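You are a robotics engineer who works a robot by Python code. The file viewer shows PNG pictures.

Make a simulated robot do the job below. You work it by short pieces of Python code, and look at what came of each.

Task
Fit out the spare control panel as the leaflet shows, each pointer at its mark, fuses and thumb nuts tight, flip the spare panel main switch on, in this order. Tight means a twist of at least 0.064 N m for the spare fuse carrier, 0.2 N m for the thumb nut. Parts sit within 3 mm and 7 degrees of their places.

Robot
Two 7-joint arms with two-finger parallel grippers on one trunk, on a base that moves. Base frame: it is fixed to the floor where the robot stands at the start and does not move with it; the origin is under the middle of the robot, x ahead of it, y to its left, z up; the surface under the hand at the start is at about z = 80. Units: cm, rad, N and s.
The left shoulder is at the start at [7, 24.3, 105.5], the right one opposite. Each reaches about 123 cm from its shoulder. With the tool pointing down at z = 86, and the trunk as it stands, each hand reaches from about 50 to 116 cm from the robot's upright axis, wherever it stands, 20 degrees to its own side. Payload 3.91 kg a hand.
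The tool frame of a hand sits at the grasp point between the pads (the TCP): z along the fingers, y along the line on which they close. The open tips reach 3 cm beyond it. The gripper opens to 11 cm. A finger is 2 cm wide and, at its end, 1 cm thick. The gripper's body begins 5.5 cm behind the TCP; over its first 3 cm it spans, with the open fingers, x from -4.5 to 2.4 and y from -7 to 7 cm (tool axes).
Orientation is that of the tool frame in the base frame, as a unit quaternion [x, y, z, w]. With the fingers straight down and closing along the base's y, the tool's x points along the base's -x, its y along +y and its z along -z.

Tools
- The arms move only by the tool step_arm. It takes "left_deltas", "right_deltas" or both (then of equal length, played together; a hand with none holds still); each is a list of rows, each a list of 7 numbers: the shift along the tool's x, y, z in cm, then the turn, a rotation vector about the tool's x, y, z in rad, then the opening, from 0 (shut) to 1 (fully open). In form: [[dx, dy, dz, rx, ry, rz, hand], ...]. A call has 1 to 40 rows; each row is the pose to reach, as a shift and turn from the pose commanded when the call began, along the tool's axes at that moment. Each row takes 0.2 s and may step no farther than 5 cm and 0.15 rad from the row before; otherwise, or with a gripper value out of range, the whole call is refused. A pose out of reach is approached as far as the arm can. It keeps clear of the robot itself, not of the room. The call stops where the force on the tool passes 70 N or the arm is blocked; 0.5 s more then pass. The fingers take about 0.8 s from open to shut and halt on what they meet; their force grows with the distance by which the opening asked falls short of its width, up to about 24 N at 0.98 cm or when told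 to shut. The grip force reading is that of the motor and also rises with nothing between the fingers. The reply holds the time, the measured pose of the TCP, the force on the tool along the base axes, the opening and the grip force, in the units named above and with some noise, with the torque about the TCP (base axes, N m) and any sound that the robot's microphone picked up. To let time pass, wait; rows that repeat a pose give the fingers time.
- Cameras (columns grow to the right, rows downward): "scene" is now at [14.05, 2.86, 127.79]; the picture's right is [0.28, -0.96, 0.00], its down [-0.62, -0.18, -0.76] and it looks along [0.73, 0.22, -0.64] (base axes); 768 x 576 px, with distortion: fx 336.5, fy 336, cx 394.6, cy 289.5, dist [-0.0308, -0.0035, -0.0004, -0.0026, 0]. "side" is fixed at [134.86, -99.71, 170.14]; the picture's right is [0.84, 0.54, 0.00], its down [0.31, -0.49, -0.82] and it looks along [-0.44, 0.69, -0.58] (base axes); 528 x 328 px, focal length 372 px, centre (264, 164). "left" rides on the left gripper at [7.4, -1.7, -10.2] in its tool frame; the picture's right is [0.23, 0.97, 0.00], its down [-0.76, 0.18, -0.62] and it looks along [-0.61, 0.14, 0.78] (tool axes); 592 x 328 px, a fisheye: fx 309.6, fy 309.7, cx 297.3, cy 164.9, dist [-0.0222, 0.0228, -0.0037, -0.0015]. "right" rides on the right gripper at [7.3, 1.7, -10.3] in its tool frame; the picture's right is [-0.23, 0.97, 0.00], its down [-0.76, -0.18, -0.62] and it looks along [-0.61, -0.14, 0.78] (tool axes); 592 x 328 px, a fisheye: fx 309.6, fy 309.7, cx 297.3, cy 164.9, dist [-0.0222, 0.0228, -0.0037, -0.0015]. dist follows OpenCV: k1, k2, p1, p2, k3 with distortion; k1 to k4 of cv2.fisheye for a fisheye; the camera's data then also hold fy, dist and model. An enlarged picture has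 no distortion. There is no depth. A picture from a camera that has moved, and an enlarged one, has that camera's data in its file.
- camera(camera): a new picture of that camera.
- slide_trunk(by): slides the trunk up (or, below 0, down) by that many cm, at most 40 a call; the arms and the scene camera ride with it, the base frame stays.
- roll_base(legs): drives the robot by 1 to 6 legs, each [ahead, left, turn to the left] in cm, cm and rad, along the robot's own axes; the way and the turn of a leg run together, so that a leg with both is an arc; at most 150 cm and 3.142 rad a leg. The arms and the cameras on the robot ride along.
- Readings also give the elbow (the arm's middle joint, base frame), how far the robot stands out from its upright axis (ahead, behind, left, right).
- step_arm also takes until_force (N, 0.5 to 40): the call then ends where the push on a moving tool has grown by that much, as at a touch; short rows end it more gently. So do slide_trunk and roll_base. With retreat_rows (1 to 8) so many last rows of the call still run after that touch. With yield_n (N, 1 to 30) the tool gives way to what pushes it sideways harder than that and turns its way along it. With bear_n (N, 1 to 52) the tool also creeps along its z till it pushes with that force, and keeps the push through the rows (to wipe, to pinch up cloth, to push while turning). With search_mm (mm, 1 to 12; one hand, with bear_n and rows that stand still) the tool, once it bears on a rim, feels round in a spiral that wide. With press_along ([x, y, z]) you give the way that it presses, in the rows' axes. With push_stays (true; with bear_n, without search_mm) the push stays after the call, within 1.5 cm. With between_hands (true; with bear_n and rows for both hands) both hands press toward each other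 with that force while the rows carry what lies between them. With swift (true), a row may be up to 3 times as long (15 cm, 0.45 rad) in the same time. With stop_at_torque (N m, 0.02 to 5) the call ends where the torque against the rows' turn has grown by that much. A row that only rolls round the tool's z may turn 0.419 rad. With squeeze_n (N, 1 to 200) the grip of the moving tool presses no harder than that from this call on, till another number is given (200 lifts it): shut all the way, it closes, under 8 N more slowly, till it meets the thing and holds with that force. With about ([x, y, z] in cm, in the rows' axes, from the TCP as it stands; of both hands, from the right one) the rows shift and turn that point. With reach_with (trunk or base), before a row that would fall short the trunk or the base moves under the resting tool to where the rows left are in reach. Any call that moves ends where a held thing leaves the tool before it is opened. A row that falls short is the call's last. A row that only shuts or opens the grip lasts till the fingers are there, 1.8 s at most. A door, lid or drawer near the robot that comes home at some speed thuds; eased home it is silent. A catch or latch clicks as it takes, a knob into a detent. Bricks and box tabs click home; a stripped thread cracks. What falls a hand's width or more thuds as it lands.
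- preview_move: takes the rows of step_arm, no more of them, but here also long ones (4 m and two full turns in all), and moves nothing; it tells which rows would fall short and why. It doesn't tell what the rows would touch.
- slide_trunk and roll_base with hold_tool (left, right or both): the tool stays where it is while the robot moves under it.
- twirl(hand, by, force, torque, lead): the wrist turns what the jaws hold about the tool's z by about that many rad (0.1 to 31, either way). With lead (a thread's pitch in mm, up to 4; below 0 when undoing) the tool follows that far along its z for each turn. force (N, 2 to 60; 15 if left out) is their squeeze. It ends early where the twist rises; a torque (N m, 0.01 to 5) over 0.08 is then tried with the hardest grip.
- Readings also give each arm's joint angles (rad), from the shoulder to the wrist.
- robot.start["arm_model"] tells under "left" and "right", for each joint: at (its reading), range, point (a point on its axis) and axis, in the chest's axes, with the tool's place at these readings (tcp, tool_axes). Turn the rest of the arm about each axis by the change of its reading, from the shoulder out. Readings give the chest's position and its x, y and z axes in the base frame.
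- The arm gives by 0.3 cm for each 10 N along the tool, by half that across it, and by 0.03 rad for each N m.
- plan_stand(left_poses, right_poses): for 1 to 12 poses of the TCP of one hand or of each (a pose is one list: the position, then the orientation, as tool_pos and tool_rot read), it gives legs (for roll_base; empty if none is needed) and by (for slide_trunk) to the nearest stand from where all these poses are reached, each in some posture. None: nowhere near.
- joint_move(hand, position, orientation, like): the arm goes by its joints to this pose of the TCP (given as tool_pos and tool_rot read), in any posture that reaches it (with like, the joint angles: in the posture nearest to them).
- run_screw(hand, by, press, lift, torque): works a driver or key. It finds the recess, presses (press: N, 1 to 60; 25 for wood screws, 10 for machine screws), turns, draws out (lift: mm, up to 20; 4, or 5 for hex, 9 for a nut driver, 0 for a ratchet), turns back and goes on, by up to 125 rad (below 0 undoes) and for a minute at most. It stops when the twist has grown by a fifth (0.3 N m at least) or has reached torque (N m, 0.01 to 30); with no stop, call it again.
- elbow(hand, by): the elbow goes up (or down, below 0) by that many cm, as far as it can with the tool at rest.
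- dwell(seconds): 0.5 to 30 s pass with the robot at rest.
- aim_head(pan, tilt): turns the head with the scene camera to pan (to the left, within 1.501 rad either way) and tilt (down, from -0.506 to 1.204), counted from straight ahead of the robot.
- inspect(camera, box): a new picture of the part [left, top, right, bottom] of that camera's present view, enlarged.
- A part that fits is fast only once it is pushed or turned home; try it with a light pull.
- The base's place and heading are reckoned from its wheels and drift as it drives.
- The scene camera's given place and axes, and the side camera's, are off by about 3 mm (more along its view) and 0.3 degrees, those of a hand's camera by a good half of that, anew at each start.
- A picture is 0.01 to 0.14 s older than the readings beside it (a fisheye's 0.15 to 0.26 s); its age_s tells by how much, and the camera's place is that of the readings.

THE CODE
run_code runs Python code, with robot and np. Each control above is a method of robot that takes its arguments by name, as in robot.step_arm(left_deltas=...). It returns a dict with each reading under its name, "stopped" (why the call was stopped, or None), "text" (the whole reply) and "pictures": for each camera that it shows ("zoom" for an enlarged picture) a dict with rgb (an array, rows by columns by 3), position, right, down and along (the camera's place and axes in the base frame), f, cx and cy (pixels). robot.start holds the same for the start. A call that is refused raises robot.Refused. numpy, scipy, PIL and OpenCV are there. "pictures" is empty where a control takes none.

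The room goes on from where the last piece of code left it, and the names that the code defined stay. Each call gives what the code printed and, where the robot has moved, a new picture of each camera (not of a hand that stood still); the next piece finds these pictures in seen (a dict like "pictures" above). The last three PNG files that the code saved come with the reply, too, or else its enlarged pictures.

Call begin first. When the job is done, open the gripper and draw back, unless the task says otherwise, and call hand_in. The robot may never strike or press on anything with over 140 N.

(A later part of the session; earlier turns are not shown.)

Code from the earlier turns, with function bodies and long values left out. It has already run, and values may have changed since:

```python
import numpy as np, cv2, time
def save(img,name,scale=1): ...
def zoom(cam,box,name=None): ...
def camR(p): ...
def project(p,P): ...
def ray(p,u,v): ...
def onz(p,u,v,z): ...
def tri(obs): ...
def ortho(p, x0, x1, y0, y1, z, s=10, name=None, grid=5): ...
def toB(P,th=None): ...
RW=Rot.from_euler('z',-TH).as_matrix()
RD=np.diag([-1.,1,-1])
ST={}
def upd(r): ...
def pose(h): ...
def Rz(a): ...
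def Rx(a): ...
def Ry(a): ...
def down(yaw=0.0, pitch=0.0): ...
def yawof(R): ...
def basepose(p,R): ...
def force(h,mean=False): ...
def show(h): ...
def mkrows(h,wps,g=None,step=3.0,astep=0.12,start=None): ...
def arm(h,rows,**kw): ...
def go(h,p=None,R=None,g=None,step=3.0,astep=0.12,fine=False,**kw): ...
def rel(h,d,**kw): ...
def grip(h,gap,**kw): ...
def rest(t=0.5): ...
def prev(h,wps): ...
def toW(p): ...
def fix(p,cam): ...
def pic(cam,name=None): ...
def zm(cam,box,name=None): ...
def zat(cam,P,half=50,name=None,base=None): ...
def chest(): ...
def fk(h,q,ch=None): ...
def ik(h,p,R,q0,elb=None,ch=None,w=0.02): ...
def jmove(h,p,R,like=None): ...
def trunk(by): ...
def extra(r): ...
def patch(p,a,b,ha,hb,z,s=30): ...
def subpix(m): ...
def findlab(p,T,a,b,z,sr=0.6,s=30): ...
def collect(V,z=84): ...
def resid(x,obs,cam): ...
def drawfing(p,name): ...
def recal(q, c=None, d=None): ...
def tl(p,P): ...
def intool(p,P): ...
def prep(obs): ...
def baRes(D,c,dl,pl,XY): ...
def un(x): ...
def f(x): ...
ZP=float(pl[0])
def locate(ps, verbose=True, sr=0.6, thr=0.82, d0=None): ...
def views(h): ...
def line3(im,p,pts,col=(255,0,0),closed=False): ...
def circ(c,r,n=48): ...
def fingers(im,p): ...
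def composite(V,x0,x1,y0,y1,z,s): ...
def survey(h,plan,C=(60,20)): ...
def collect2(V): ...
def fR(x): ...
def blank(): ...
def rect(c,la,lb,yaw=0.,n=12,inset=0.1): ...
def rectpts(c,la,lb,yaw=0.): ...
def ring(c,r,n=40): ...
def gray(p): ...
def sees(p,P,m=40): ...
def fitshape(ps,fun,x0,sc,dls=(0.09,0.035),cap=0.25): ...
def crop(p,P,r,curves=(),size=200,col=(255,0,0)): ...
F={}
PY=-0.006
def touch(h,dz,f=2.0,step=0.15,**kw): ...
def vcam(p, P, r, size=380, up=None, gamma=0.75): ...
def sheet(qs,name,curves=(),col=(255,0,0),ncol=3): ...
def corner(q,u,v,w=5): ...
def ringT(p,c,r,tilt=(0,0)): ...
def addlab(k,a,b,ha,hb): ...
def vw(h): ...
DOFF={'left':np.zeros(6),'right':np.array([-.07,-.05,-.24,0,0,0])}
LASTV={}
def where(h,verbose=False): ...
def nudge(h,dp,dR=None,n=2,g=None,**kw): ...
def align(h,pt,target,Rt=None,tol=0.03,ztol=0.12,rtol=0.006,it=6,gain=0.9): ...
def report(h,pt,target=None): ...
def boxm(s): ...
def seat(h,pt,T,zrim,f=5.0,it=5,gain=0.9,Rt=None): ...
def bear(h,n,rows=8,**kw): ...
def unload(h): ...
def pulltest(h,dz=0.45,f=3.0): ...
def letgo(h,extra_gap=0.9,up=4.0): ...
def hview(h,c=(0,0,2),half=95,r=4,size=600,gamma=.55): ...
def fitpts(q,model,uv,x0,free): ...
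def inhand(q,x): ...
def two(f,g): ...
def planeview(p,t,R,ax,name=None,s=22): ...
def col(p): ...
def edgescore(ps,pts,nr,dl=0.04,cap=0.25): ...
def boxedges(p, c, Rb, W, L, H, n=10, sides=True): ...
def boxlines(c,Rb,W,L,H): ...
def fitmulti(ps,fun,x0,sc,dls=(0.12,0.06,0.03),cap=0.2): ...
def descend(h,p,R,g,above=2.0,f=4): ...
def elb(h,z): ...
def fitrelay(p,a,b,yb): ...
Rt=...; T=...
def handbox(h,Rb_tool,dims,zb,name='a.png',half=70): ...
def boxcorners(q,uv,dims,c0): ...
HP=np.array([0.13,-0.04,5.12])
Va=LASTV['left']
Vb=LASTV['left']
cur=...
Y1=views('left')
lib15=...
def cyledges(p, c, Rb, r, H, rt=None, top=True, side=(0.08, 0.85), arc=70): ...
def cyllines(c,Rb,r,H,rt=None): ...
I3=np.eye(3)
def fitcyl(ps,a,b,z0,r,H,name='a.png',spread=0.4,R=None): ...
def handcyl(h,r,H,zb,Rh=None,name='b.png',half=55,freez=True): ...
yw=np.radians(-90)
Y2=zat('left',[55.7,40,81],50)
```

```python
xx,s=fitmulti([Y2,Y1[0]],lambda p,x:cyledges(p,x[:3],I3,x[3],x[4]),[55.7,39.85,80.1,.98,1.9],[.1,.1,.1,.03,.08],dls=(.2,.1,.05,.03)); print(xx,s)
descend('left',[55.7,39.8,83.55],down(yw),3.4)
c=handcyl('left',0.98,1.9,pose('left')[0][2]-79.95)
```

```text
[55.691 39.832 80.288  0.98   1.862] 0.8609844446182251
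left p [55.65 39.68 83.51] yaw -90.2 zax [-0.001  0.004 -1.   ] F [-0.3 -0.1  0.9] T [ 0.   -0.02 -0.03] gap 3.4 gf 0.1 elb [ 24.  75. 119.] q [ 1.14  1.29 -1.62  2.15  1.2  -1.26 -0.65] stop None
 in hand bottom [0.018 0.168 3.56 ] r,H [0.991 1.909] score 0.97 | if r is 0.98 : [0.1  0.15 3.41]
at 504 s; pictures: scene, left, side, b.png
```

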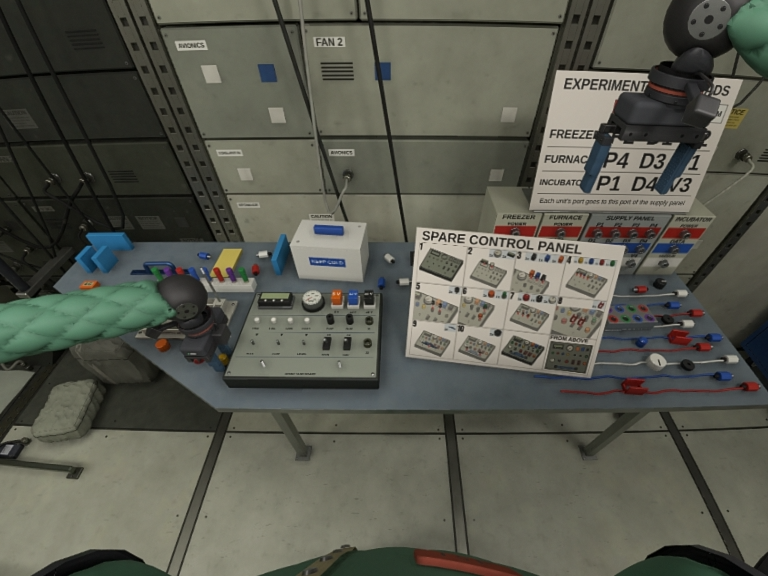

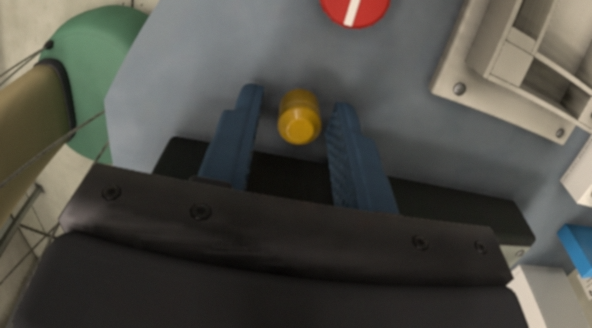

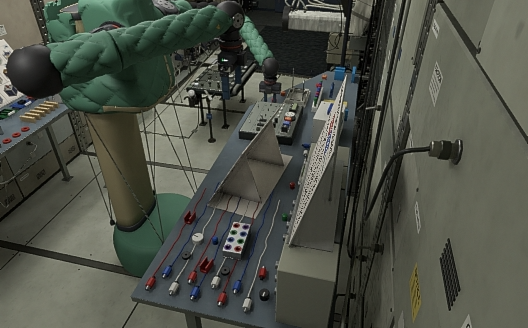

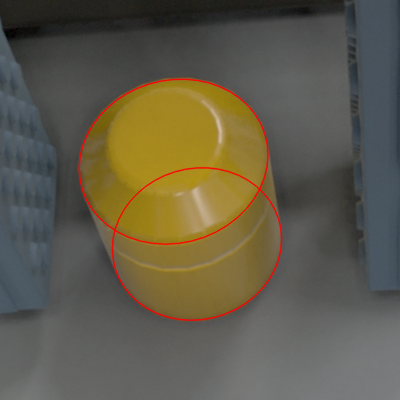

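```python
zb=pose('left')[0][2]-79.95
grip('left',0,squeeze_n=20); show('left'); rel('left',[0,0,3],step=0.6); rest(.5)
HP=handcyl('left',0.99,1.9,zb)
T=np.array([*F['POWER'][:2],ZP]); Rt=down(yw)
go('left',[55.7,39.8,96],Rt); go('left',[T[0],T[1],96],Rt); go('left',[T[0],T[1],91],Rt,step=1.5)
align('left',HP,[T[0],T[1],85.95],None,tol=.1,ztol=.25,it=3)
p=LASTV['left'][0]; im=p['rgb'].copy(); line3(im,p,circ([T[0],T[1],85.36],.6),(0,255,0)); line3(im,p,circ(tl(p,HP),.99)); save(im,'a.png',.7)
```

```text
left p [55.64 39.64 83.53] yaw -90.2 zax [-0.002  0.003 -1.   ] F [-0.4  0.4 -0.7] T [-0.    0.02  0.  ] gap 1.91 gf 18.7 elb [ 24.  75. 119.] q [ 1.14  1.29 -1.61  2.15  1.2  -1.26 -0.65] stop None
 in hand bottom [-0.108 -0.005  3.56 ] r,H [0.964 1.989] score 0.95 | if r is 0.99 : [-0.3   0.04  3.93]
 align n 9 err [ 0.228 -0.06  -1.463] rot [0. 0. 0.]
 align n 10 err [-0.257  0.098  0.184] rot [0. 0. 0.]
 align n 9 err [ 0.154  0.199 -0.105] rot [0. 0. 0.]
 align n 9 err [-0.019 -0.215 -0.03 ] rot [0. 0. 0.]
at 516 s; pictures: scene, left, side, b.png, a.png
```

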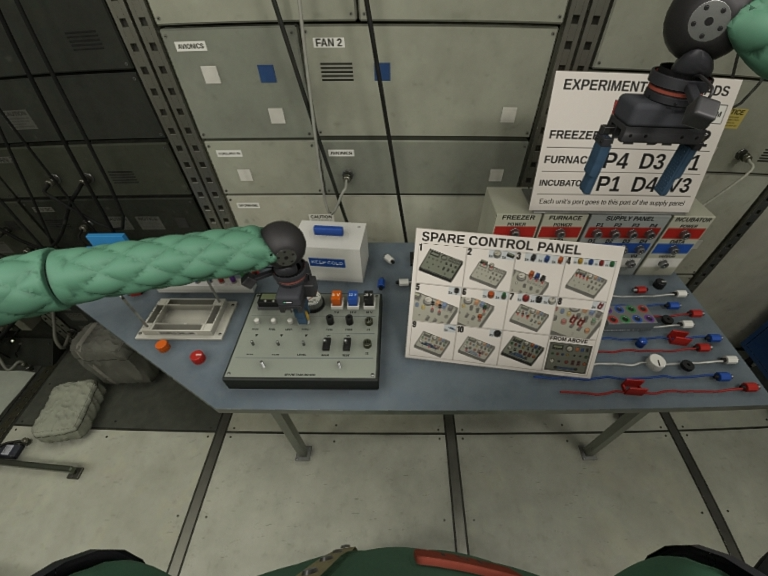

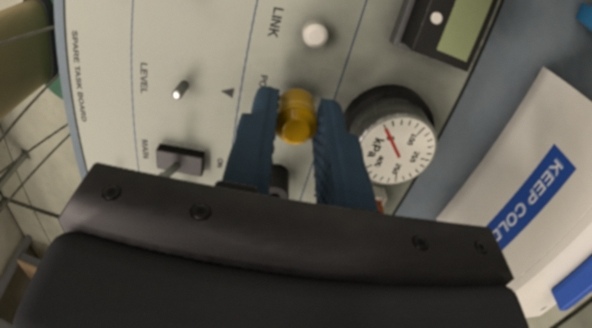

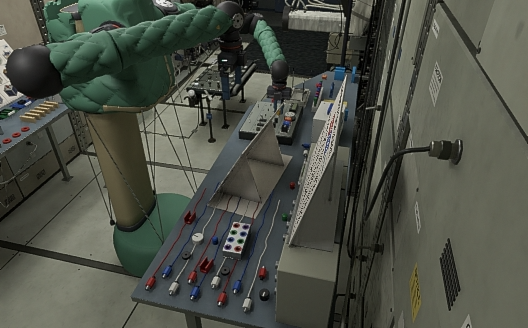

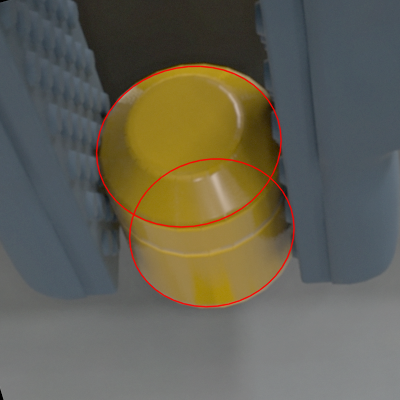

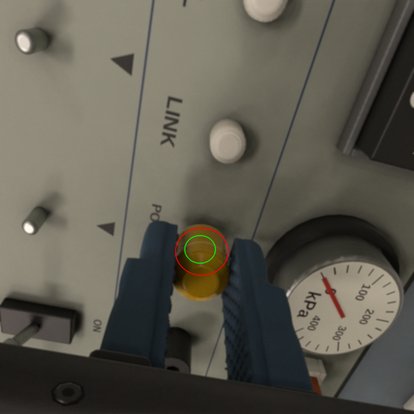

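```python
src=open('lib9.py').read().replace("nudge(h,dp*(gain if np.linalg.norm(dp)<.3 else 1),rv)","nudge(h,np.where(np.abs(dp)>.3,dp-np.sign(dp)*.1,dp*.55),rv*.6)")
open('lib9.py','w').write(src); _d=DOFF; _l=LASTV; exec(src); DOFF=_d; LASTV=_l
nudge('left',[0,-0.1,0])
r=bear('left',18,rows=8,search_mm=3); show('left'); report('left',HP,T)
save(LASTV['left'][0]['rgb'],'a.png',.7)
```

```text
bear: the left tool went since the first touch: [0.07, -0.02, -0.37] | heard: snap | stopped in row 8 (left hand): it sank and bears again, or is held from two sides; the commanded pose is now the measured one
left p [64.09 20.96 87.71] yaw -90.6 zax [-0.002 -0.001 -1.   ] F [ 0.1 -1.8  1.2] T [ 0.01 -0.06  0.  ] gap 1.9 gf 18.2 elb [ 41.  65. 115.] q [ 1.22  0.92 -1.56  2.06  1.25 -1.43 -0.42] stop stopped in row 8 (left hand): it sank and bears again, or is held from two sides; the commanded pose is now the measured one
 part [63.975 20.832 84.176] off [-0.059 -0.141 -0.199] n 8 F [ 0.8 -1.9  1. ] T [-0.07 -0.05 -0.05] gap 1.9
at 521 s; pictures: scene, left, side, a.png
```

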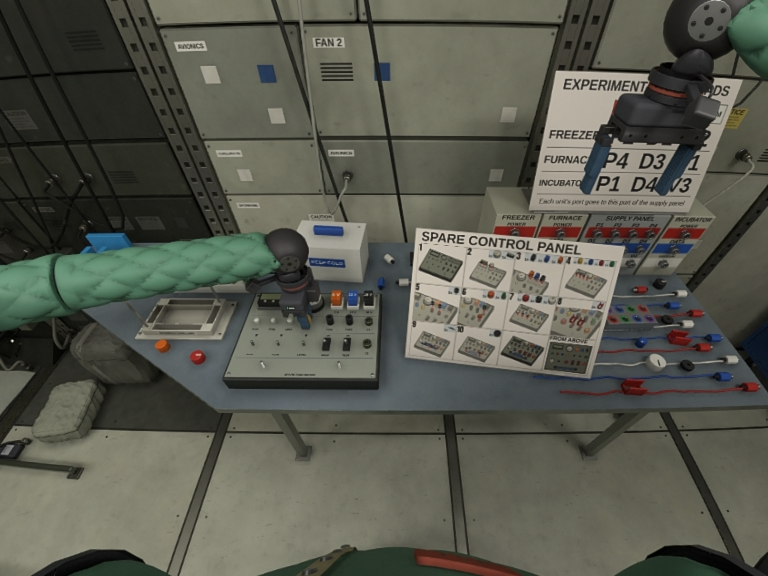

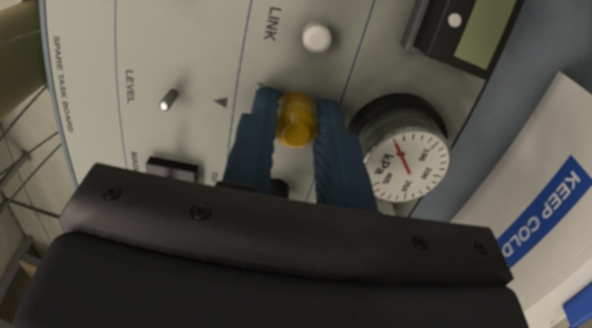

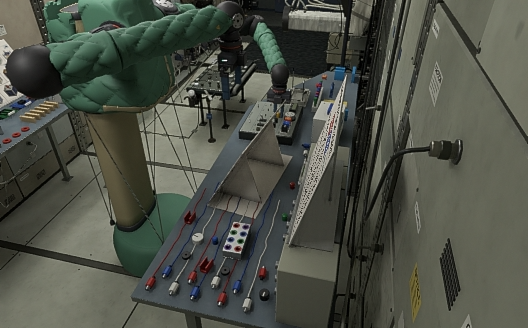

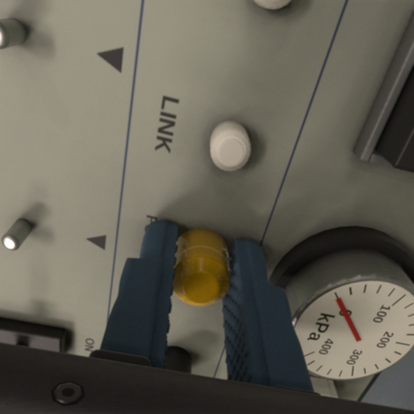

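```python
pulltest('left'); letgo('left',0.7,5)
go('left',[64,30,104],down(-.8)); go('left',[66,58,114],down(0),g=1.0); elb('left',128)
go('right',[58,-60,118],down(0),g=3.6/11); go('right',[58,-60.2,97],down(0)); go('right',[59.6,-60.2,89],down(0)); rest(.6); B2=zat('right',[60.1,-60.2,81],50); show('right')
x=fitcyl([B2],60.1,-60.2,80.2,0.99,1.9)
```

```text
pull: F0 [ 1.2 -2.4  0.8] stopped dz 0.01 F [ 0.5 -2.3 -1.7]
right p [ 59.6  -60.3   88.95] yaw 0.2 zax [ 0.005 -0.005 -1.   ] F [-0.8  1.7 -0.7] T [-0.01  0.   -0.02] gap 3.63 gf 0.1 elb [ 16. -78. 127.] q [ 1.67  1.47 -2.08  1.91  1.43 -1.18  0.47] stop None
 cyl [ 60.103 -60.251   0.975   2.049] score 0.83
at 538 s; pictures: scene, right, left, side, a.png
```

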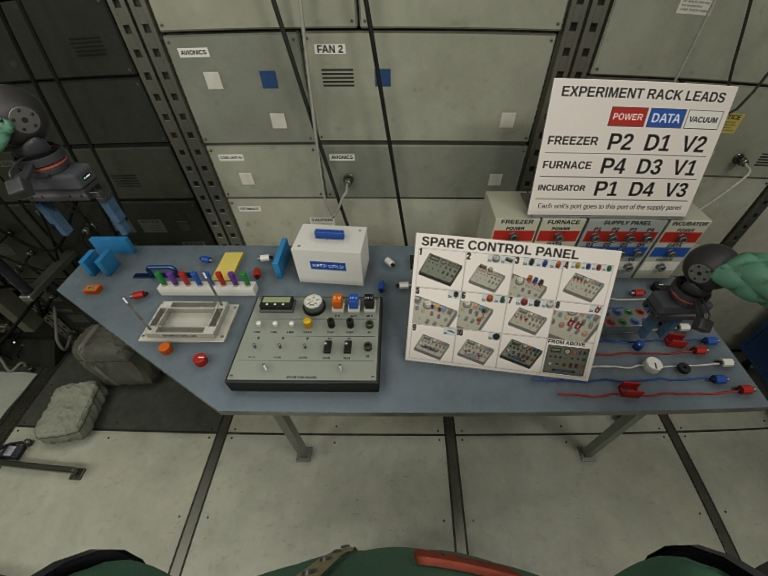

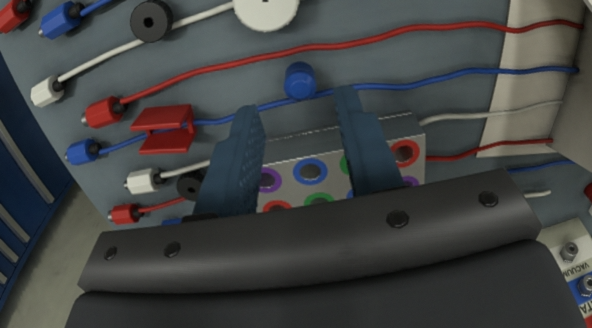

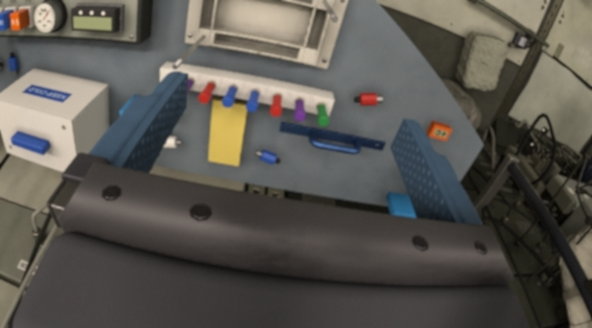

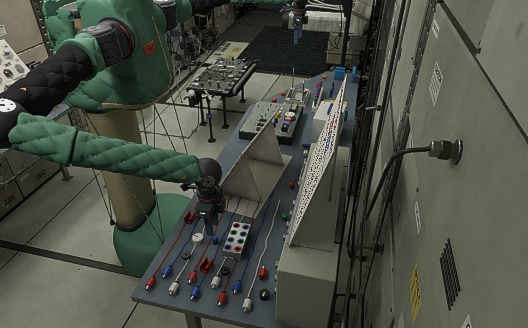

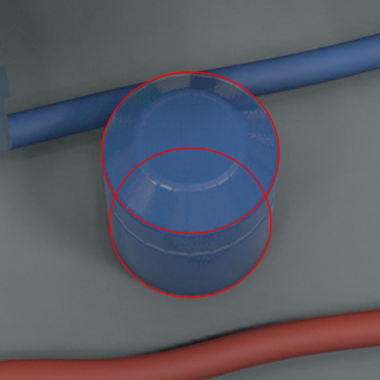

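```python
def pickcyl(h,a,b,z,R,g,r,H,zt,sq=20,lift=3.0,check=True):
    if not descend(h,[a,b,z],R,g): return None
    t,Rm=pose(h); Rh=Rm.T; zb=(Rm.T@(np.array([a,b,zt])-t))[2]
    grip(h,0,squeeze_n=sq); show(h); rel(h,[0,0,lift],step=0.6); rest(.5)
    return handcyl(h,r,H,zb,Rh=R.T)
def overlay(h,curves,name='a.png',s=.7):
    p=LASTV[h][0]; im=p['rgb'].copy()
    for c,cl in curves: line3(im,p,c,cl)
    save(im,name,s)
def r_to_panel(p,R,zc=120):
    q,Q=pose('right'); go('right',[min(q[0],62),q[1],zc],Q); go('right',[60,-12,zc],down(yawof(R)/2)); go('right',[p[0],p[1],104],R); elb('right',136)
HP=pickcyl('right',60.1,-60.25,83.85,down(0),3.4,.98,1.95,80.2)
T=np.array([*F['LINK'][:2],ZP]); Rt=down(0)
if HP is not None:
    r_to_panel(T,Rt); go('right',[T[0],T[1],91.2],Rt,step=2)
    align('right',HP,[T[0],T[1],85.95],None,tol=.12,ztol=.25,it=3); show('right')
    overlay('right',[(circ([T[0],T[1],85.36],.6),(0,255,0)),(circ(tl(LASTV['right'][0],HP),.98),(255,0,0))])
```

```text
right p [ 60.23 -60.3   83.94] yaw 0.2 zax [-0.007  0.005 -1.   ] F [ 0.5  0.6 -0.4] T [-0.02  0.02  0.03] gap 3.4 gf 0.1 elb [ 19. -77. 126.] q [ 1.59  1.41 -2.09  1.85  1.43 -1.09  0.47] stop None
right p [ 60.2  -60.32  83.93] yaw 0.2 zax [-0.009  0.006 -1.   ] F [ 0.5 -0.3 -0.8] T [ 0.02 -0.01  0.  ] gap 1.9 gf 19.4 elb [ 19. -77. 126.] q [ 1.59  1.41 -2.09  1.85  1.43 -1.09  0.47] stop None
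 in hand bottom [-0.032  0.021  3.741] r,H [0.955 2.039] score 0.80 | if r is 0.98 : [-0.22 -0.02  4.11]
 align n 18 err [ 0.152  0.118 -1.378] rot [0. 0. 0.]
 align n 17 err [-0.001  0.317  0.102] rot [0. 0. 0.]
 align n 17 err [ 0.116 -0.04   0.126] rot [0. 0. 0.]
 align n 17 err [-0.057 -0.095 -0.01 ] rot [0. 0. 0.]
right p [64.16 25.06 89.9 ] yaw 0.1 zax [-0.002  0.    -1.   ] F [-0.2  0.5 -0.4] T [-0.   -0.01  0.  ] gap 1.91 gf 18.7 elb [ 61. -21. 129.] q [ 1.6   0.01 -1.97  1.62  1.57 -1.16  1.6 ] stop None
at 564 s; pictures: scene, right, side, b.png, a.png
```

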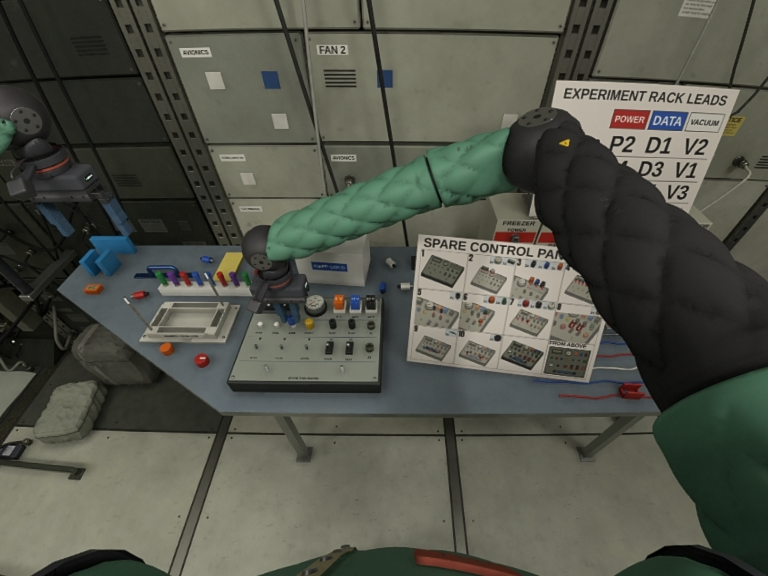

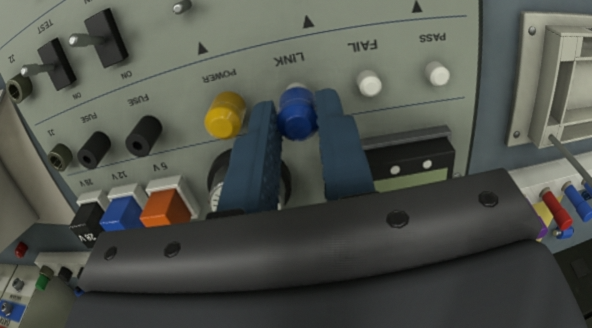

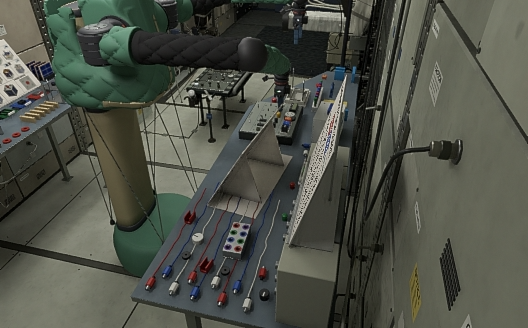

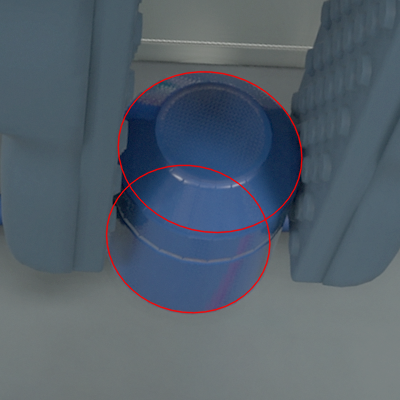

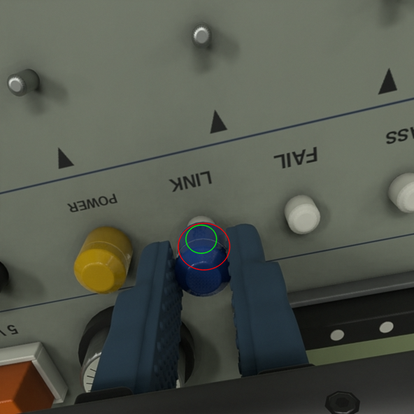

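```python
def pushon(h,HP,T,n=18,mm=3,n2=24,**kw):
    r=bear(h,n,rows=8,search_mm=mm,**kw); P=report(h,HP,T); ok='snap' in r['text']
    if not ok and P[2]-T[2]<0.5:
        r=bear(h,n2,rows=10,**kw); P=report(h,HP,T); ok='snap' in r['text']
    return ok
ok=pushon('right',HP,T)
save(LASTV['right'][0]['rgb'],'a.png',.7)
if ok and pulltest('right'): letgo('right',0.6,5)
```

```text
bear: the right tool went since the first touch: [0.01, -0.02, -0.29] | heard: snap | stopped in row 8 (right hand): it sank and bears again, or is held from two sides; the commanded pose is now the measured one
 part [64.047 24.935 84.233] off [-0.014 -0.022 -0.142] n 17 F [-0.6 -0.   0. ] T [ 0.06 -0.01  0.07] gap 1.91
 pull: F0 [-0.8 -0.   0. ] stopped dz 0.00 F [-0.  -0.1 -0.6]
at 573 s; pictures: scene, right, side, a.png
```

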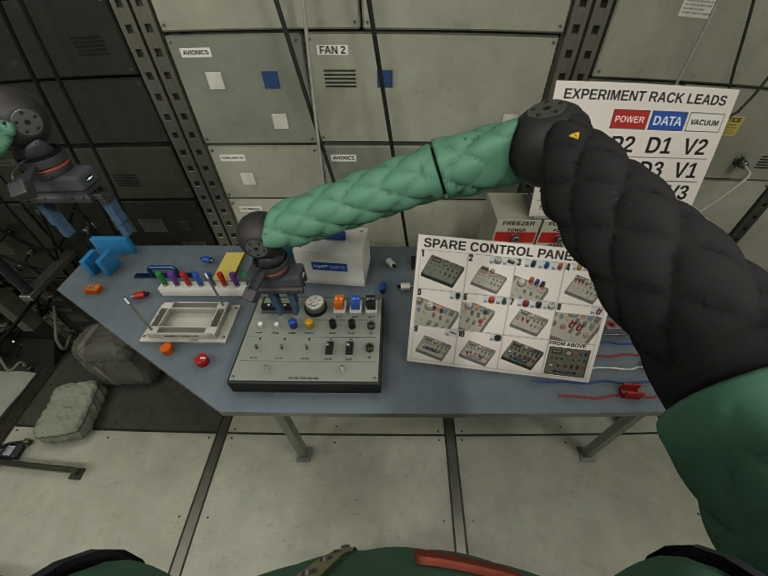

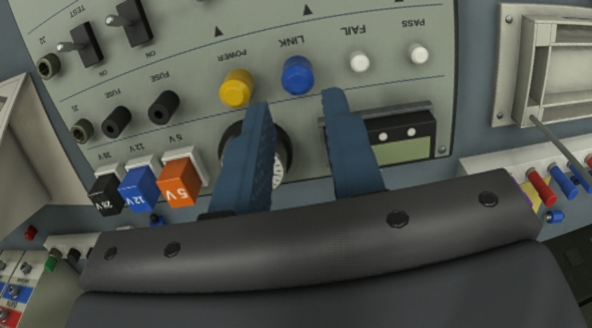

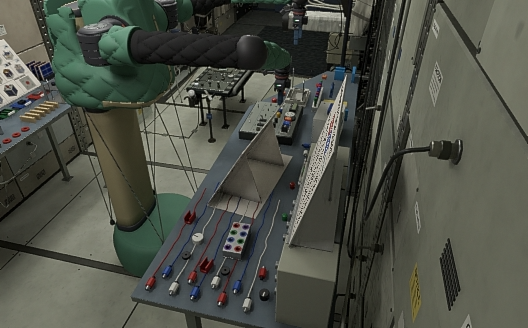

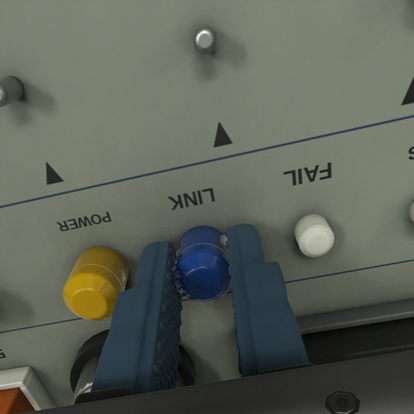

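```python
go('right',[64,20,108],down(0),g=6/11); go('right',[72,0,120],down(0)); go('right',[80,-17,118],down(0,0.25)); rest(.6); show('right')
K1=zm('right',[190,20,410,240])
go('right',[80,-6,114],down(np.radians(-70),0.1)); rest(.6); show('right')
K2=zm('right',[190,0,410,220])
QK=[vcam(p,[82,-20,84],16,640,up=[1,0,0]) for p in (K1,K2)]
sheet(QK,'a.png')
```

```text
right p [ 80.16 -17.19 117.94] yaw 0.2 zax [-0.244  0.    -0.97 ] F [-0.2  0.6  0.6] T [ 0.02  0.02 -0.01] gap 5.97 gf 0.0 elb [ 50. -54. 140.] q [ 1.84  0.66 -1.8   1.61  1.97 -1.64  0.92] stop None
right p [ 79.89  -5.85 113.91] yaw -69.9 zax [-0.033  0.097 -0.995] F [ 0.9  0.  -0.1] T [0.01 0.01 0.02] gap 5.97 gf 0.1 elb [ 53. -49. 143.] q [ 1.89  0.55 -1.92  1.7   1.9  -1.29  2.28] stop None
at 583 s; pictures: scene, right, side, a.png
```

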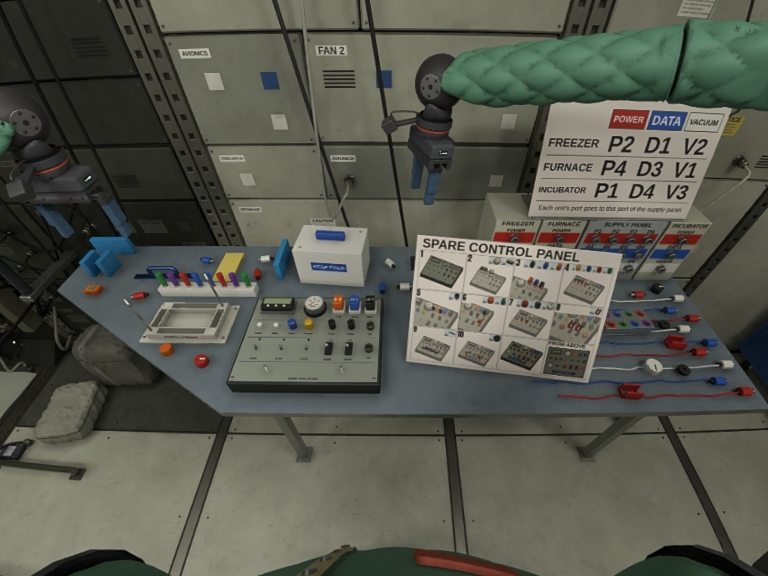

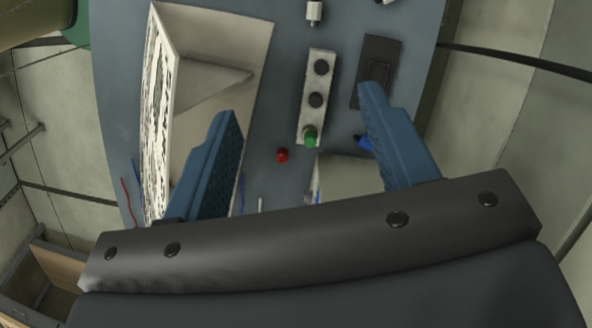

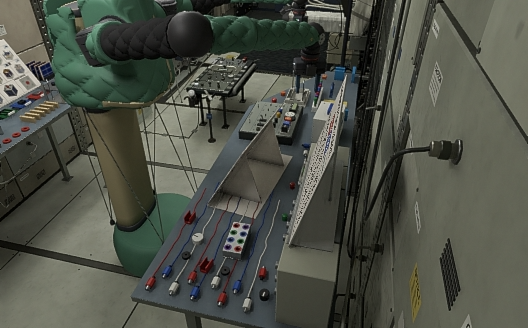

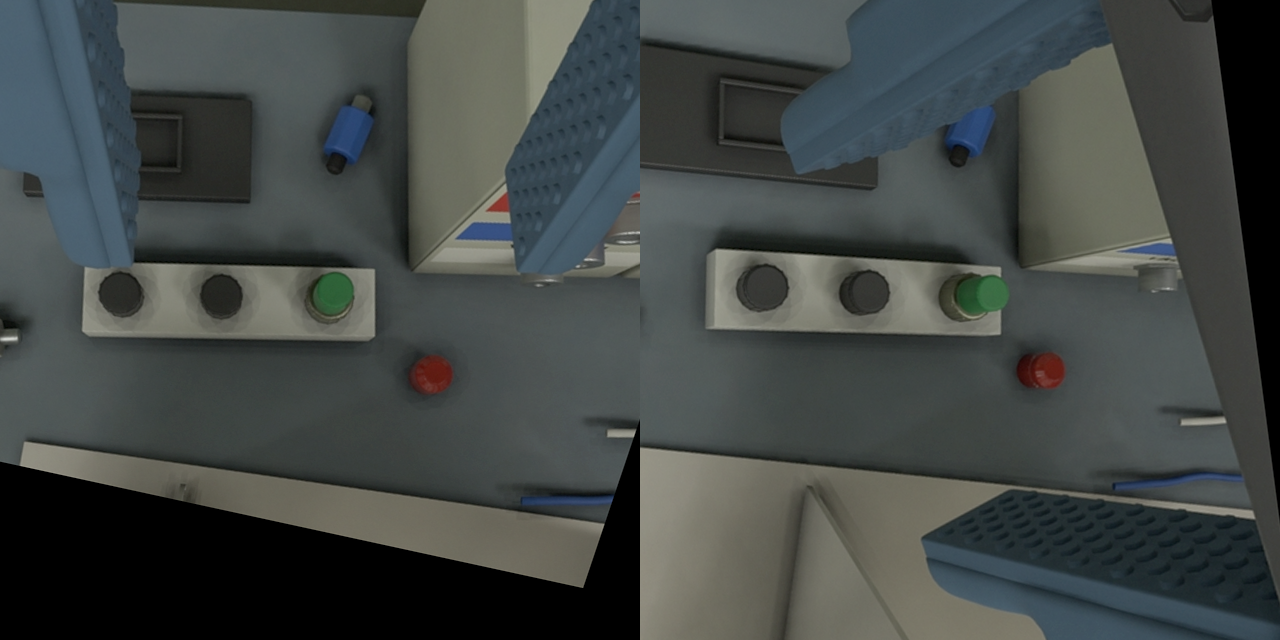

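```python
for n,a,b in [('supcorner',(412,271),(1021,266)),('plugtop',(334,292),(990,294)),('fuseA',(222,295),(868,292)),('fuseB',(121,293),(766,286)),('red',(433,374),(1047,370)),('rackNR',(375,333),(1000,333)),('rackNL',(83,331),(714,329)),('rackFL',(86,263),(716,249)),('frzVac',(541,284),(1158,291))]:
    X,e=tri([(QK[0],*a),(QK[1],b[0]-640,b[1])]); print(n,X.round(2),e)
lib16 = r'''
from scipy.spatial import cKDTree
def _tri(A,B,C,s=.5):
    A,B,C=map(np.array,(A,B,C)); n=int(max(np.linalg.norm(B-A),np.linalg.norm(C-A),np.linalg.norm(C-B))/s)+1
    return np.array([A+(B-A)*i/n+(C-A)*j/n for i in range(n+1) for j in range(n+1-i)])
def _quad(A,B,C,D): return np.vstack([_tri(A,B,C),_tri(A,C,D)])
def _box(a0,a1,b0,b1,z0,z1):
    return np.vstack([_quad((a0,b0,z0),(a0,b1,z0),(a0,b1,z1),(a0,b0,z1)),_quad((a0,b0,z1),(a0,b1,z1),(a1,b1,z1),(a1,b0,z1)),_quad((a0,b1,z0),(a1,b1,z0),(a1,b1,z1),(a0,b1,z1)),_quad((a0,b0,z0),(a1,b0,z0),(a1,b0,z1),(a0,b0,z1))])
OB={}
OB['leaflet']=_quad((57.55,-2.5,80.2),(51.3,-44.9,80.2),(66.6,-46.6,106.8),(72.1,-4.3,106.8))
OB['fins']=np.vstack([_tri((70.1,-38.1,80.4),(52.7,-35.7,80.3),(67.5,-37.8,106.3)),_tri((73.6,-13.35,80.4),(56.3,-10.9,80.3),(70.9,-13,106.3))])
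OB['supply']=_box(85.0,99,-86,-25.0,80,101.1)
P_=[]
for b in(-31,-43,-79):
    for z in(85.5,90.65,95.8): P_.append(_box(83.3,85,b-1.2,b+1.2,z-1.2,z+1.2))
for b in(-52,-57.5,-63,-68.5):
    for z in(85.5,90.65,95.8): P_.append(_box(83.0,85,b-1.4,b+1.4,z-1.4,z+1.4))
OB['ports']=np.vstack(P_)
OB['sign']=_quad((86.7,-33.5,101.3),(86.7,-77.5,101.3),(95.6,-77.5,131.2),(95.6,-33.5,131.2))
OB['cold']=np.vstack([_box(83.2,97,10.5,28,80,92.3),_box(87,91,14,25,92,94.5)])
OB['rods']=np.array([[a,b,z] for a,b in[(65.15,61.8),(72.6,47.4)] for z in np.arange(80,94.5,.4)])
OB['wall']=_quad((103,-90,80),(103,90,80),(103,90,170),(103,-90,170))[::7]
OBP=np.vstack(list(OB.values())); OBN=np.concatenate([[k]*len(v) for k,v in OB.items()])
def _sdbox(P,lo,hi):
    d=np.maximum(np.array(lo)-P,P-np.array(hi)); return np.linalg.norm(np.maximum(d,0),axis=1)+np.minimum(d.max(1),0)
def _seg(P,A,B,ra,rb):
    d=B-A; t=np.clip((P-A)@d/(d@d),0,1); return np.linalg.norm(P-A-t[:,None]*d,axis=1)-(ra+(rb-ra)*t)
def clear(h,p,R,gap,elbow=None,full=False):
    p=np.array(p,float); m=np.linalg.norm(OBP-p,axis=1)<75; W=OBP[m]; P=(W-p)@R; s=1 if h=='right' else -1; g=gap/2; w=max(5.7,g+1.6)
    D={'fingers':_sdbox(P,(-1,-g-1.5,-5.4),(1,g+1.5,3)),'body':_sdbox(P,(-2.5,-w,-10.5),(2.5,w,-5.2)),'sidebox':_sdbox(P,(-4.6,-5,-10.2),(-2.4,5,-5.5)),
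       'flange':_seg(P,np.array([0,0,-11.]),np.array([0,0,-13.]),3.6,3.6),'camera':np.minimum(_seg(P,np.array([8.2,1.9*s,-11.2]),np.array([8.21,1.9*s,-11.2]),2.3,2.3),_seg(P,np.array([3,.7*s,-13]),np.array([8,1.9*s,-13]),1.4,1.4)),
       'wrist':np.linalg.norm(P-[0,0,-19.1],axis=1)-4.5}
    if elbow is not None:
        wr=p+R@[0,0,-19.1]; e=np.array(elbow,float); u=(e-wr)/np.linalg.norm(e-wr)
        D['forearm']=np.minimum(_seg(W,wr+3*u,wr+15*u,4.2,5.0),_seg(W,wr+15*u,e,5.0,6.8))
    out=sorted([(round(float(v.min()),1),k,str(OBN[m][v.argmin()])) for k,v in D.items()])
    return out if full else out[:3]
def clearnow(h): return clear(h,*pose(h),ST[h+'_finger_gap'],RW@np.array(ST[h+'_elbow']))
def tcp_for(tip,R): return np.array(tip,float)-R@[0,0,3.]
def chest_dz(dz):
    c,C=chest(); return c+[0,0,dz],C
'''
open('lib16.py','w').write(lib16); exec(lib16)
for name,tip,gap in [('red',(79.4,-26.2,80.9),3.2),('green',(80,-44.1,80.9),3.2)]:
    for h in ('right',):
        for dz in (0,20):
            res=[]
            for yaw in range(-90,271,15):
                for pitch in (-.4,-.25,-.12,0,.12,.25):
                    R=down(np.radians(yaw),pitch); p=tcp_for(tip,R); c0=clear(h,p,R,gap)
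                    if c0[0][0]<0.3: continue
                    q,e,P=ik(h,p,R,np.array([1.9,.5,-2.4,1.6,1.8,-.8,.9-np.radians(yaw)]),elb=175,ch=chest_dz(dz))
                    if e>.3: continue
                    res.append((clear(h,p,R,gap,P[3]),yaw,pitch,P[3].round(0),q.round(1)))
            res.sort(key=lambda t:-t[0][0][0])
            for r in res[:4]: print(name,h,dz,r)
blank()
```

```text
supcorner [ 85.26 -25.35  80.82] [0.07, 0.07]
plugtop [ 83.09 -20.45  86.31] [0.049, 0.049]
fuseA [ 83.2  -15.11  83.97] [0.011, 0.011]
fuseB [ 83.25 -10.18  83.99] [0.041, 0.041]
red [ 79.49 -26.07  82.37] [0.028, 0.028]
rackNR [ 81.49 -22.96  82.77] [0.037, 0.037]
rackNL [81.41 -8.18 82.62] [0.059, 0.059]
rackFL [85.   -8.21 82.52] [0.04, 0.04]
frzVac [ 83.68 -30.71  86.08] [0.034, 0.034]
red right 0 ([(0.2, 'forearm', 'leaflet'), (0.7, 'sidebox', 'supply'), (2.8, 'body', 'supply')], -30, -0.12, array([ 54., -50., 139.]), array([ 1.9,  0.5, -2.5,  1.7,  1.6, -0.7,  1.6]))
red right 0 ([(0.0, 'forearm', 'leaflet'), (1.2, 'sidebox', 'ports'), (3.2, 'body', 'ports')], -15, -0.12, array([ 53., -51., 139.]), array([ 1.9,  0.6, -2.5,  1.7,  1.6, -0.7,  1.3]))
red right 0 ([(-0.0, 'forearm', 'leaflet'), (0.4, 'sidebox', 'ports'), (2.4, 'body', 'ports')], 0, -0.12, array([ 53., -52., 139.]), array([ 1.9,  0.6, -2.5,  1.7,  1.6, -0.7,  1. ]))
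red right 0 ([(-0.5, 'forearm', 'leaflet'), (1.0, 'camera', 'ports'), (1.4, 'body', 'supply')], 120, 0.25, array([ 55., -48., 139.]), array([ 1.9,  0.5, -2.5,  1.7,  1.5, -0.9, -0.9]))
red right 20 ([(0.8, 'forearm', 'leaflet'), (1.2, 'sidebox', 'ports'), (3.2, 'body', 'ports')], -15, -0.12, array([ 57., -46., 144.]), array([ 1.5,  0.4, -2.5,  1.4,  1.5, -0.6,  1.4]))
red right 20 ([(0.7, 'sidebox', 'supply'), (1.0, 'forearm', 'leaflet'), (2.8, 'body', 'supply')], -30, -0.12, array([ 57., -45., 144.]), array([ 1.5,  0.4, -2.5,  1.4,  1.5, -0.6,  1.6]))
red right 20 ([(0.4, 'sidebox', 'ports'), (0.8, 'forearm', 'leaflet'), (2.4, 'body', 'ports')], 0, -0.12, array([ 57., -46., 144.]), array([ 1.5,  0.5, -2.5,  1.4,  1.5, -0.5,  1.1]))
red right 20 ([(0.2, 'forearm', 'leaflet'), (1.0, 'camera', 'ports'), (1.4, 'body', 'supply')], 120, 0.25, array([ 58., -43., 143.]), array([ 1.5,  0.4, -2.5,  1.4,  1.4, -0.7, -0.8]))
green right 0 ([(0.8, 'sidebox', 'supply'), (1.0, 'body', 'ports'), (2.0, 'forearm', 'leaflet')], 45, -0.4, array([ 41., -67., 135.]), array([ 1.8,  0.9, -2.5,  1.6,  1.9, -0.4, -0.4]))
green right 0 ([(0.2, 'forearm', 'leaflet'), (1.5, 'body', 'ports'), (1.7, 'sidebox', 'supply')], 30, -0.4, array([ 40., -67., 135.]), array([ 1.9,  0.9, -2.5,  1.7,  1.6, -0.4,  0.2]))
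green right 0 ([(0.1, 'forearm', 'leaflet'), (0.5, 'sidebox', 'ports'), (1.4, 'body', 'ports')], 30, -0.25, array([ 43., -65., 136.]), array([ 1.9,  0.9, -2.5,  1.6,  1.7, -0.6,  0.1]))
green right 0 ([(-0.9, 'forearm', 'leaflet'), (0.8, 'sidebox', 'ports'), (1.6, 'body', 'ports')], 15, -0.25, array([ 43., -64., 136.]), array([ 1.9,  0.9, -2.5,  1.7,  1.6, -0.6,  0.5]))
green right 20 ([(0.8, 'sidebox', 'supply'), (1.0, 'body', 'ports'), (1.6, 'forearm', 'leaflet')], 45, -0.4, array([ 48., -60., 143.]), array([ 1.5,  0.8, -2.5,  1.4,  2.4, -0.2, -0.8]))
green right 20 ([(0.5, 'sidebox', 'ports'), (0.8, 'forearm', 'leaflet'), (1.4, 'body', 'ports')], 30, -0.25, array([ 49., -58., 143.]), array([ 1.5,  0.7, -2.5,  1.4,  1.8, -0.3,  0. ]))
green right 20 ([(0.1, 'forearm', 'leaflet'), (0.8, 'sidebox', 'ports'), (1.6, 'body', 'ports')], 15, -0.25, array([ 49., -58., 144.]), array([ 1.5,  0.7, -2.5,  1.4,  1.5, -0.4,  0.5]))
green right 20 ([(-0.1, 'forearm', 'leaflet'), (0.9, 'sidebox', 'ports'), (2.0, 'camera', 'fins')], 0, -0.25, array([ 50., -58., 144.]), array([ 1.5,  0.7, -2.5,  1.4,  1.4, -0.4,  1. ]))
at 583 s; pictures: none, as the robot has not moved
```

```python
def chest_at(da,db,dy,dz):
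    c,C=chest(); return Rz(dy)@c+[da,db,dz],Rz(dy)@C
t0=time.time()
for name,tip,gap in [('red',(79.45,-26.1,80.9),3.2),('green',(80,-44.1,80.9),3.2)]:
    cands=[]
    for yaw in range(-90,271,15):
        for pitch in (-.4,-.3,-.2,-.1,0,.12,.25):
            R=down(np.radians(yaw),pitch); p=tcp_for(tip,R)
            cands.append((clear('right',p,R,gap)[0],clear('left',p,R,gap)[0],yaw,pitch))
    cands.sort(key=lambda t:-t[0][0]); print(name); [print('  ',c) for c in cands[:10]]
print(time.time()-t0); blank()
```

```text
red
   ((1.9, 'sidebox', 'ports'), (1.9, 'sidebox', 'ports'), -15, -0.2)
   ((1.4, 'wrist', 'leaflet'), (1.4, 'wrist', 'leaflet'), -30, -0.3)
   ((1.4, 'sidebox', 'supply'), (1.4, 'sidebox', 'supply'), -30, -0.2)
   ((1.0, 'wrist', 'leaflet'), (1.0, 'wrist', 'leaflet'), -15, -0.3)
   ((1.0, 'wrist', 'leaflet'), (1.0, 'wrist', 'leaflet'), 0, -0.3)
   ((1.0, 'sidebox', 'ports'), (1.0, 'sidebox', 'ports'), 0, -0.2)
   ((1.0, 'camera', 'ports'), (-1.5, 'camera', 'ports'), 120, 0.25)
   ((0.9, 'sidebox', 'ports'), (0.9, 'sidebox', 'ports'), -15, -0.1)
   ((0.8, 'camera', 'fins'), (1.3, 'sidebox', 'supply'), -45, -0.3)
   ((0.7, 'sidebox', 'ports'), (0.7, 'sidebox', 'ports'), 15, -0.3)
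green
   ((2.1, 'wrist', 'leaflet'), (2.1, 'wrist', 'leaflet'), 0, -0.4)
   ((2.1, 'sidebox', 'ports'), (2.1, 'sidebox', 'ports'), 15, -0.4)
   ((1.5, 'body', 'ports'), (1.5, 'body', 'ports'), 30, -0.4)
   ((1.4, 'sidebox', 'ports'), (1.4, 'sidebox', 'ports'), 0, -0.3)
   ((1.3, 'sidebox', 'ports'), (1.3, 'sidebox', 'ports'), 15, -0.3)
   ((0.9, 'sidebox', 'supply'), (0.9, 'sidebox', 'supply'), 30, -0.3)
   ((0.8, 'sidebox', 'supply'), (0.8, 'sidebox', 'supply'), 45, -0.4)
   ((0.5, 'sidebox', 'ports'), (0.5, 'sidebox', 'ports'), 0, -0.2)
   ((0.3, 'sidebox', 'ports'), (0.3, 'sidebox', 'ports'), 15, -0.2)
   ((0.2, 'sidebox', 'supply'), (0.2, 'sidebox', 'supply'), 45, -0.3)
63.29227805137634
at 583 s; pictures: none, as the robot has not moved
```

```python
go('right',[72,-8,126],down(0),g=3.2/11); go('right',[66,-8,138],down(np.radians(81)))
upd(robot.aim_head(pan=-0.3,tilt=0.1))
go('right',[66,-8,138],down(np.radians(171))); rest(.5); t,R=pose('right'); z=zat('scene',t+[0,0,11],130); im=planeview(z,t,R,1); save(im[200:],'a.png'); show('right')
S=pic('scene'); wr=t+R@[0,0,-19.1]; e=RW@np.array(ST['right_elbow']); u=(e-wr)/np.linalg.norm(e-wr); n=np.cross(u,(wr+e)/2-S['position']); n/=np.linalg.norm(n)
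s=14; U=np.arange(-6,60,1/s); V=np.arange(-10,10,1/s); UU,VV=np.meshgrid(U,V); uv=project(S,wr+UU[...,None]*u+VV[...,None]*n).astype(np.float32); im=cv2.remap(S['rgb'],uv[...,0],uv[...,1],cv2.INTER_CUBIC)
for v in range(-8,10,2): cv2.line(im,(0,int((v+10)*s)),(im.shape[1],int((v+10)*s)),(200,200,0),1); cv2.putText(im,str(v),(1,int((v+10)*s)-2),0,.38,(255,255,0))
for k in range(0,60,5): cv2.putText(im,str(k),(int((k+6)*s),10),0,.38,(255,255,0))
save(im,'b.png')
go('right',[66,-8,138],down(np.radians(81))); go('right',[66,-20,128],down(0)); upd(robot.aim_head(pan=-0.2,tilt=0.75));
```

```text
right p [ 66.09  -7.9  137.97] yaw 171.1 zax [ 0.006  0.    -1.   ] F [ 0.2 -0.1  0.1] T [-0.02 -0.03  0.01] gap 3.19 gf 0.0 elb [ 50. -54. 144.] q [ 1.9   0.65 -1.41  1.91  1.94 -1.81 -1.67] stop None
at 601 s; pictures: scene, right, side, a.png, b.png
```

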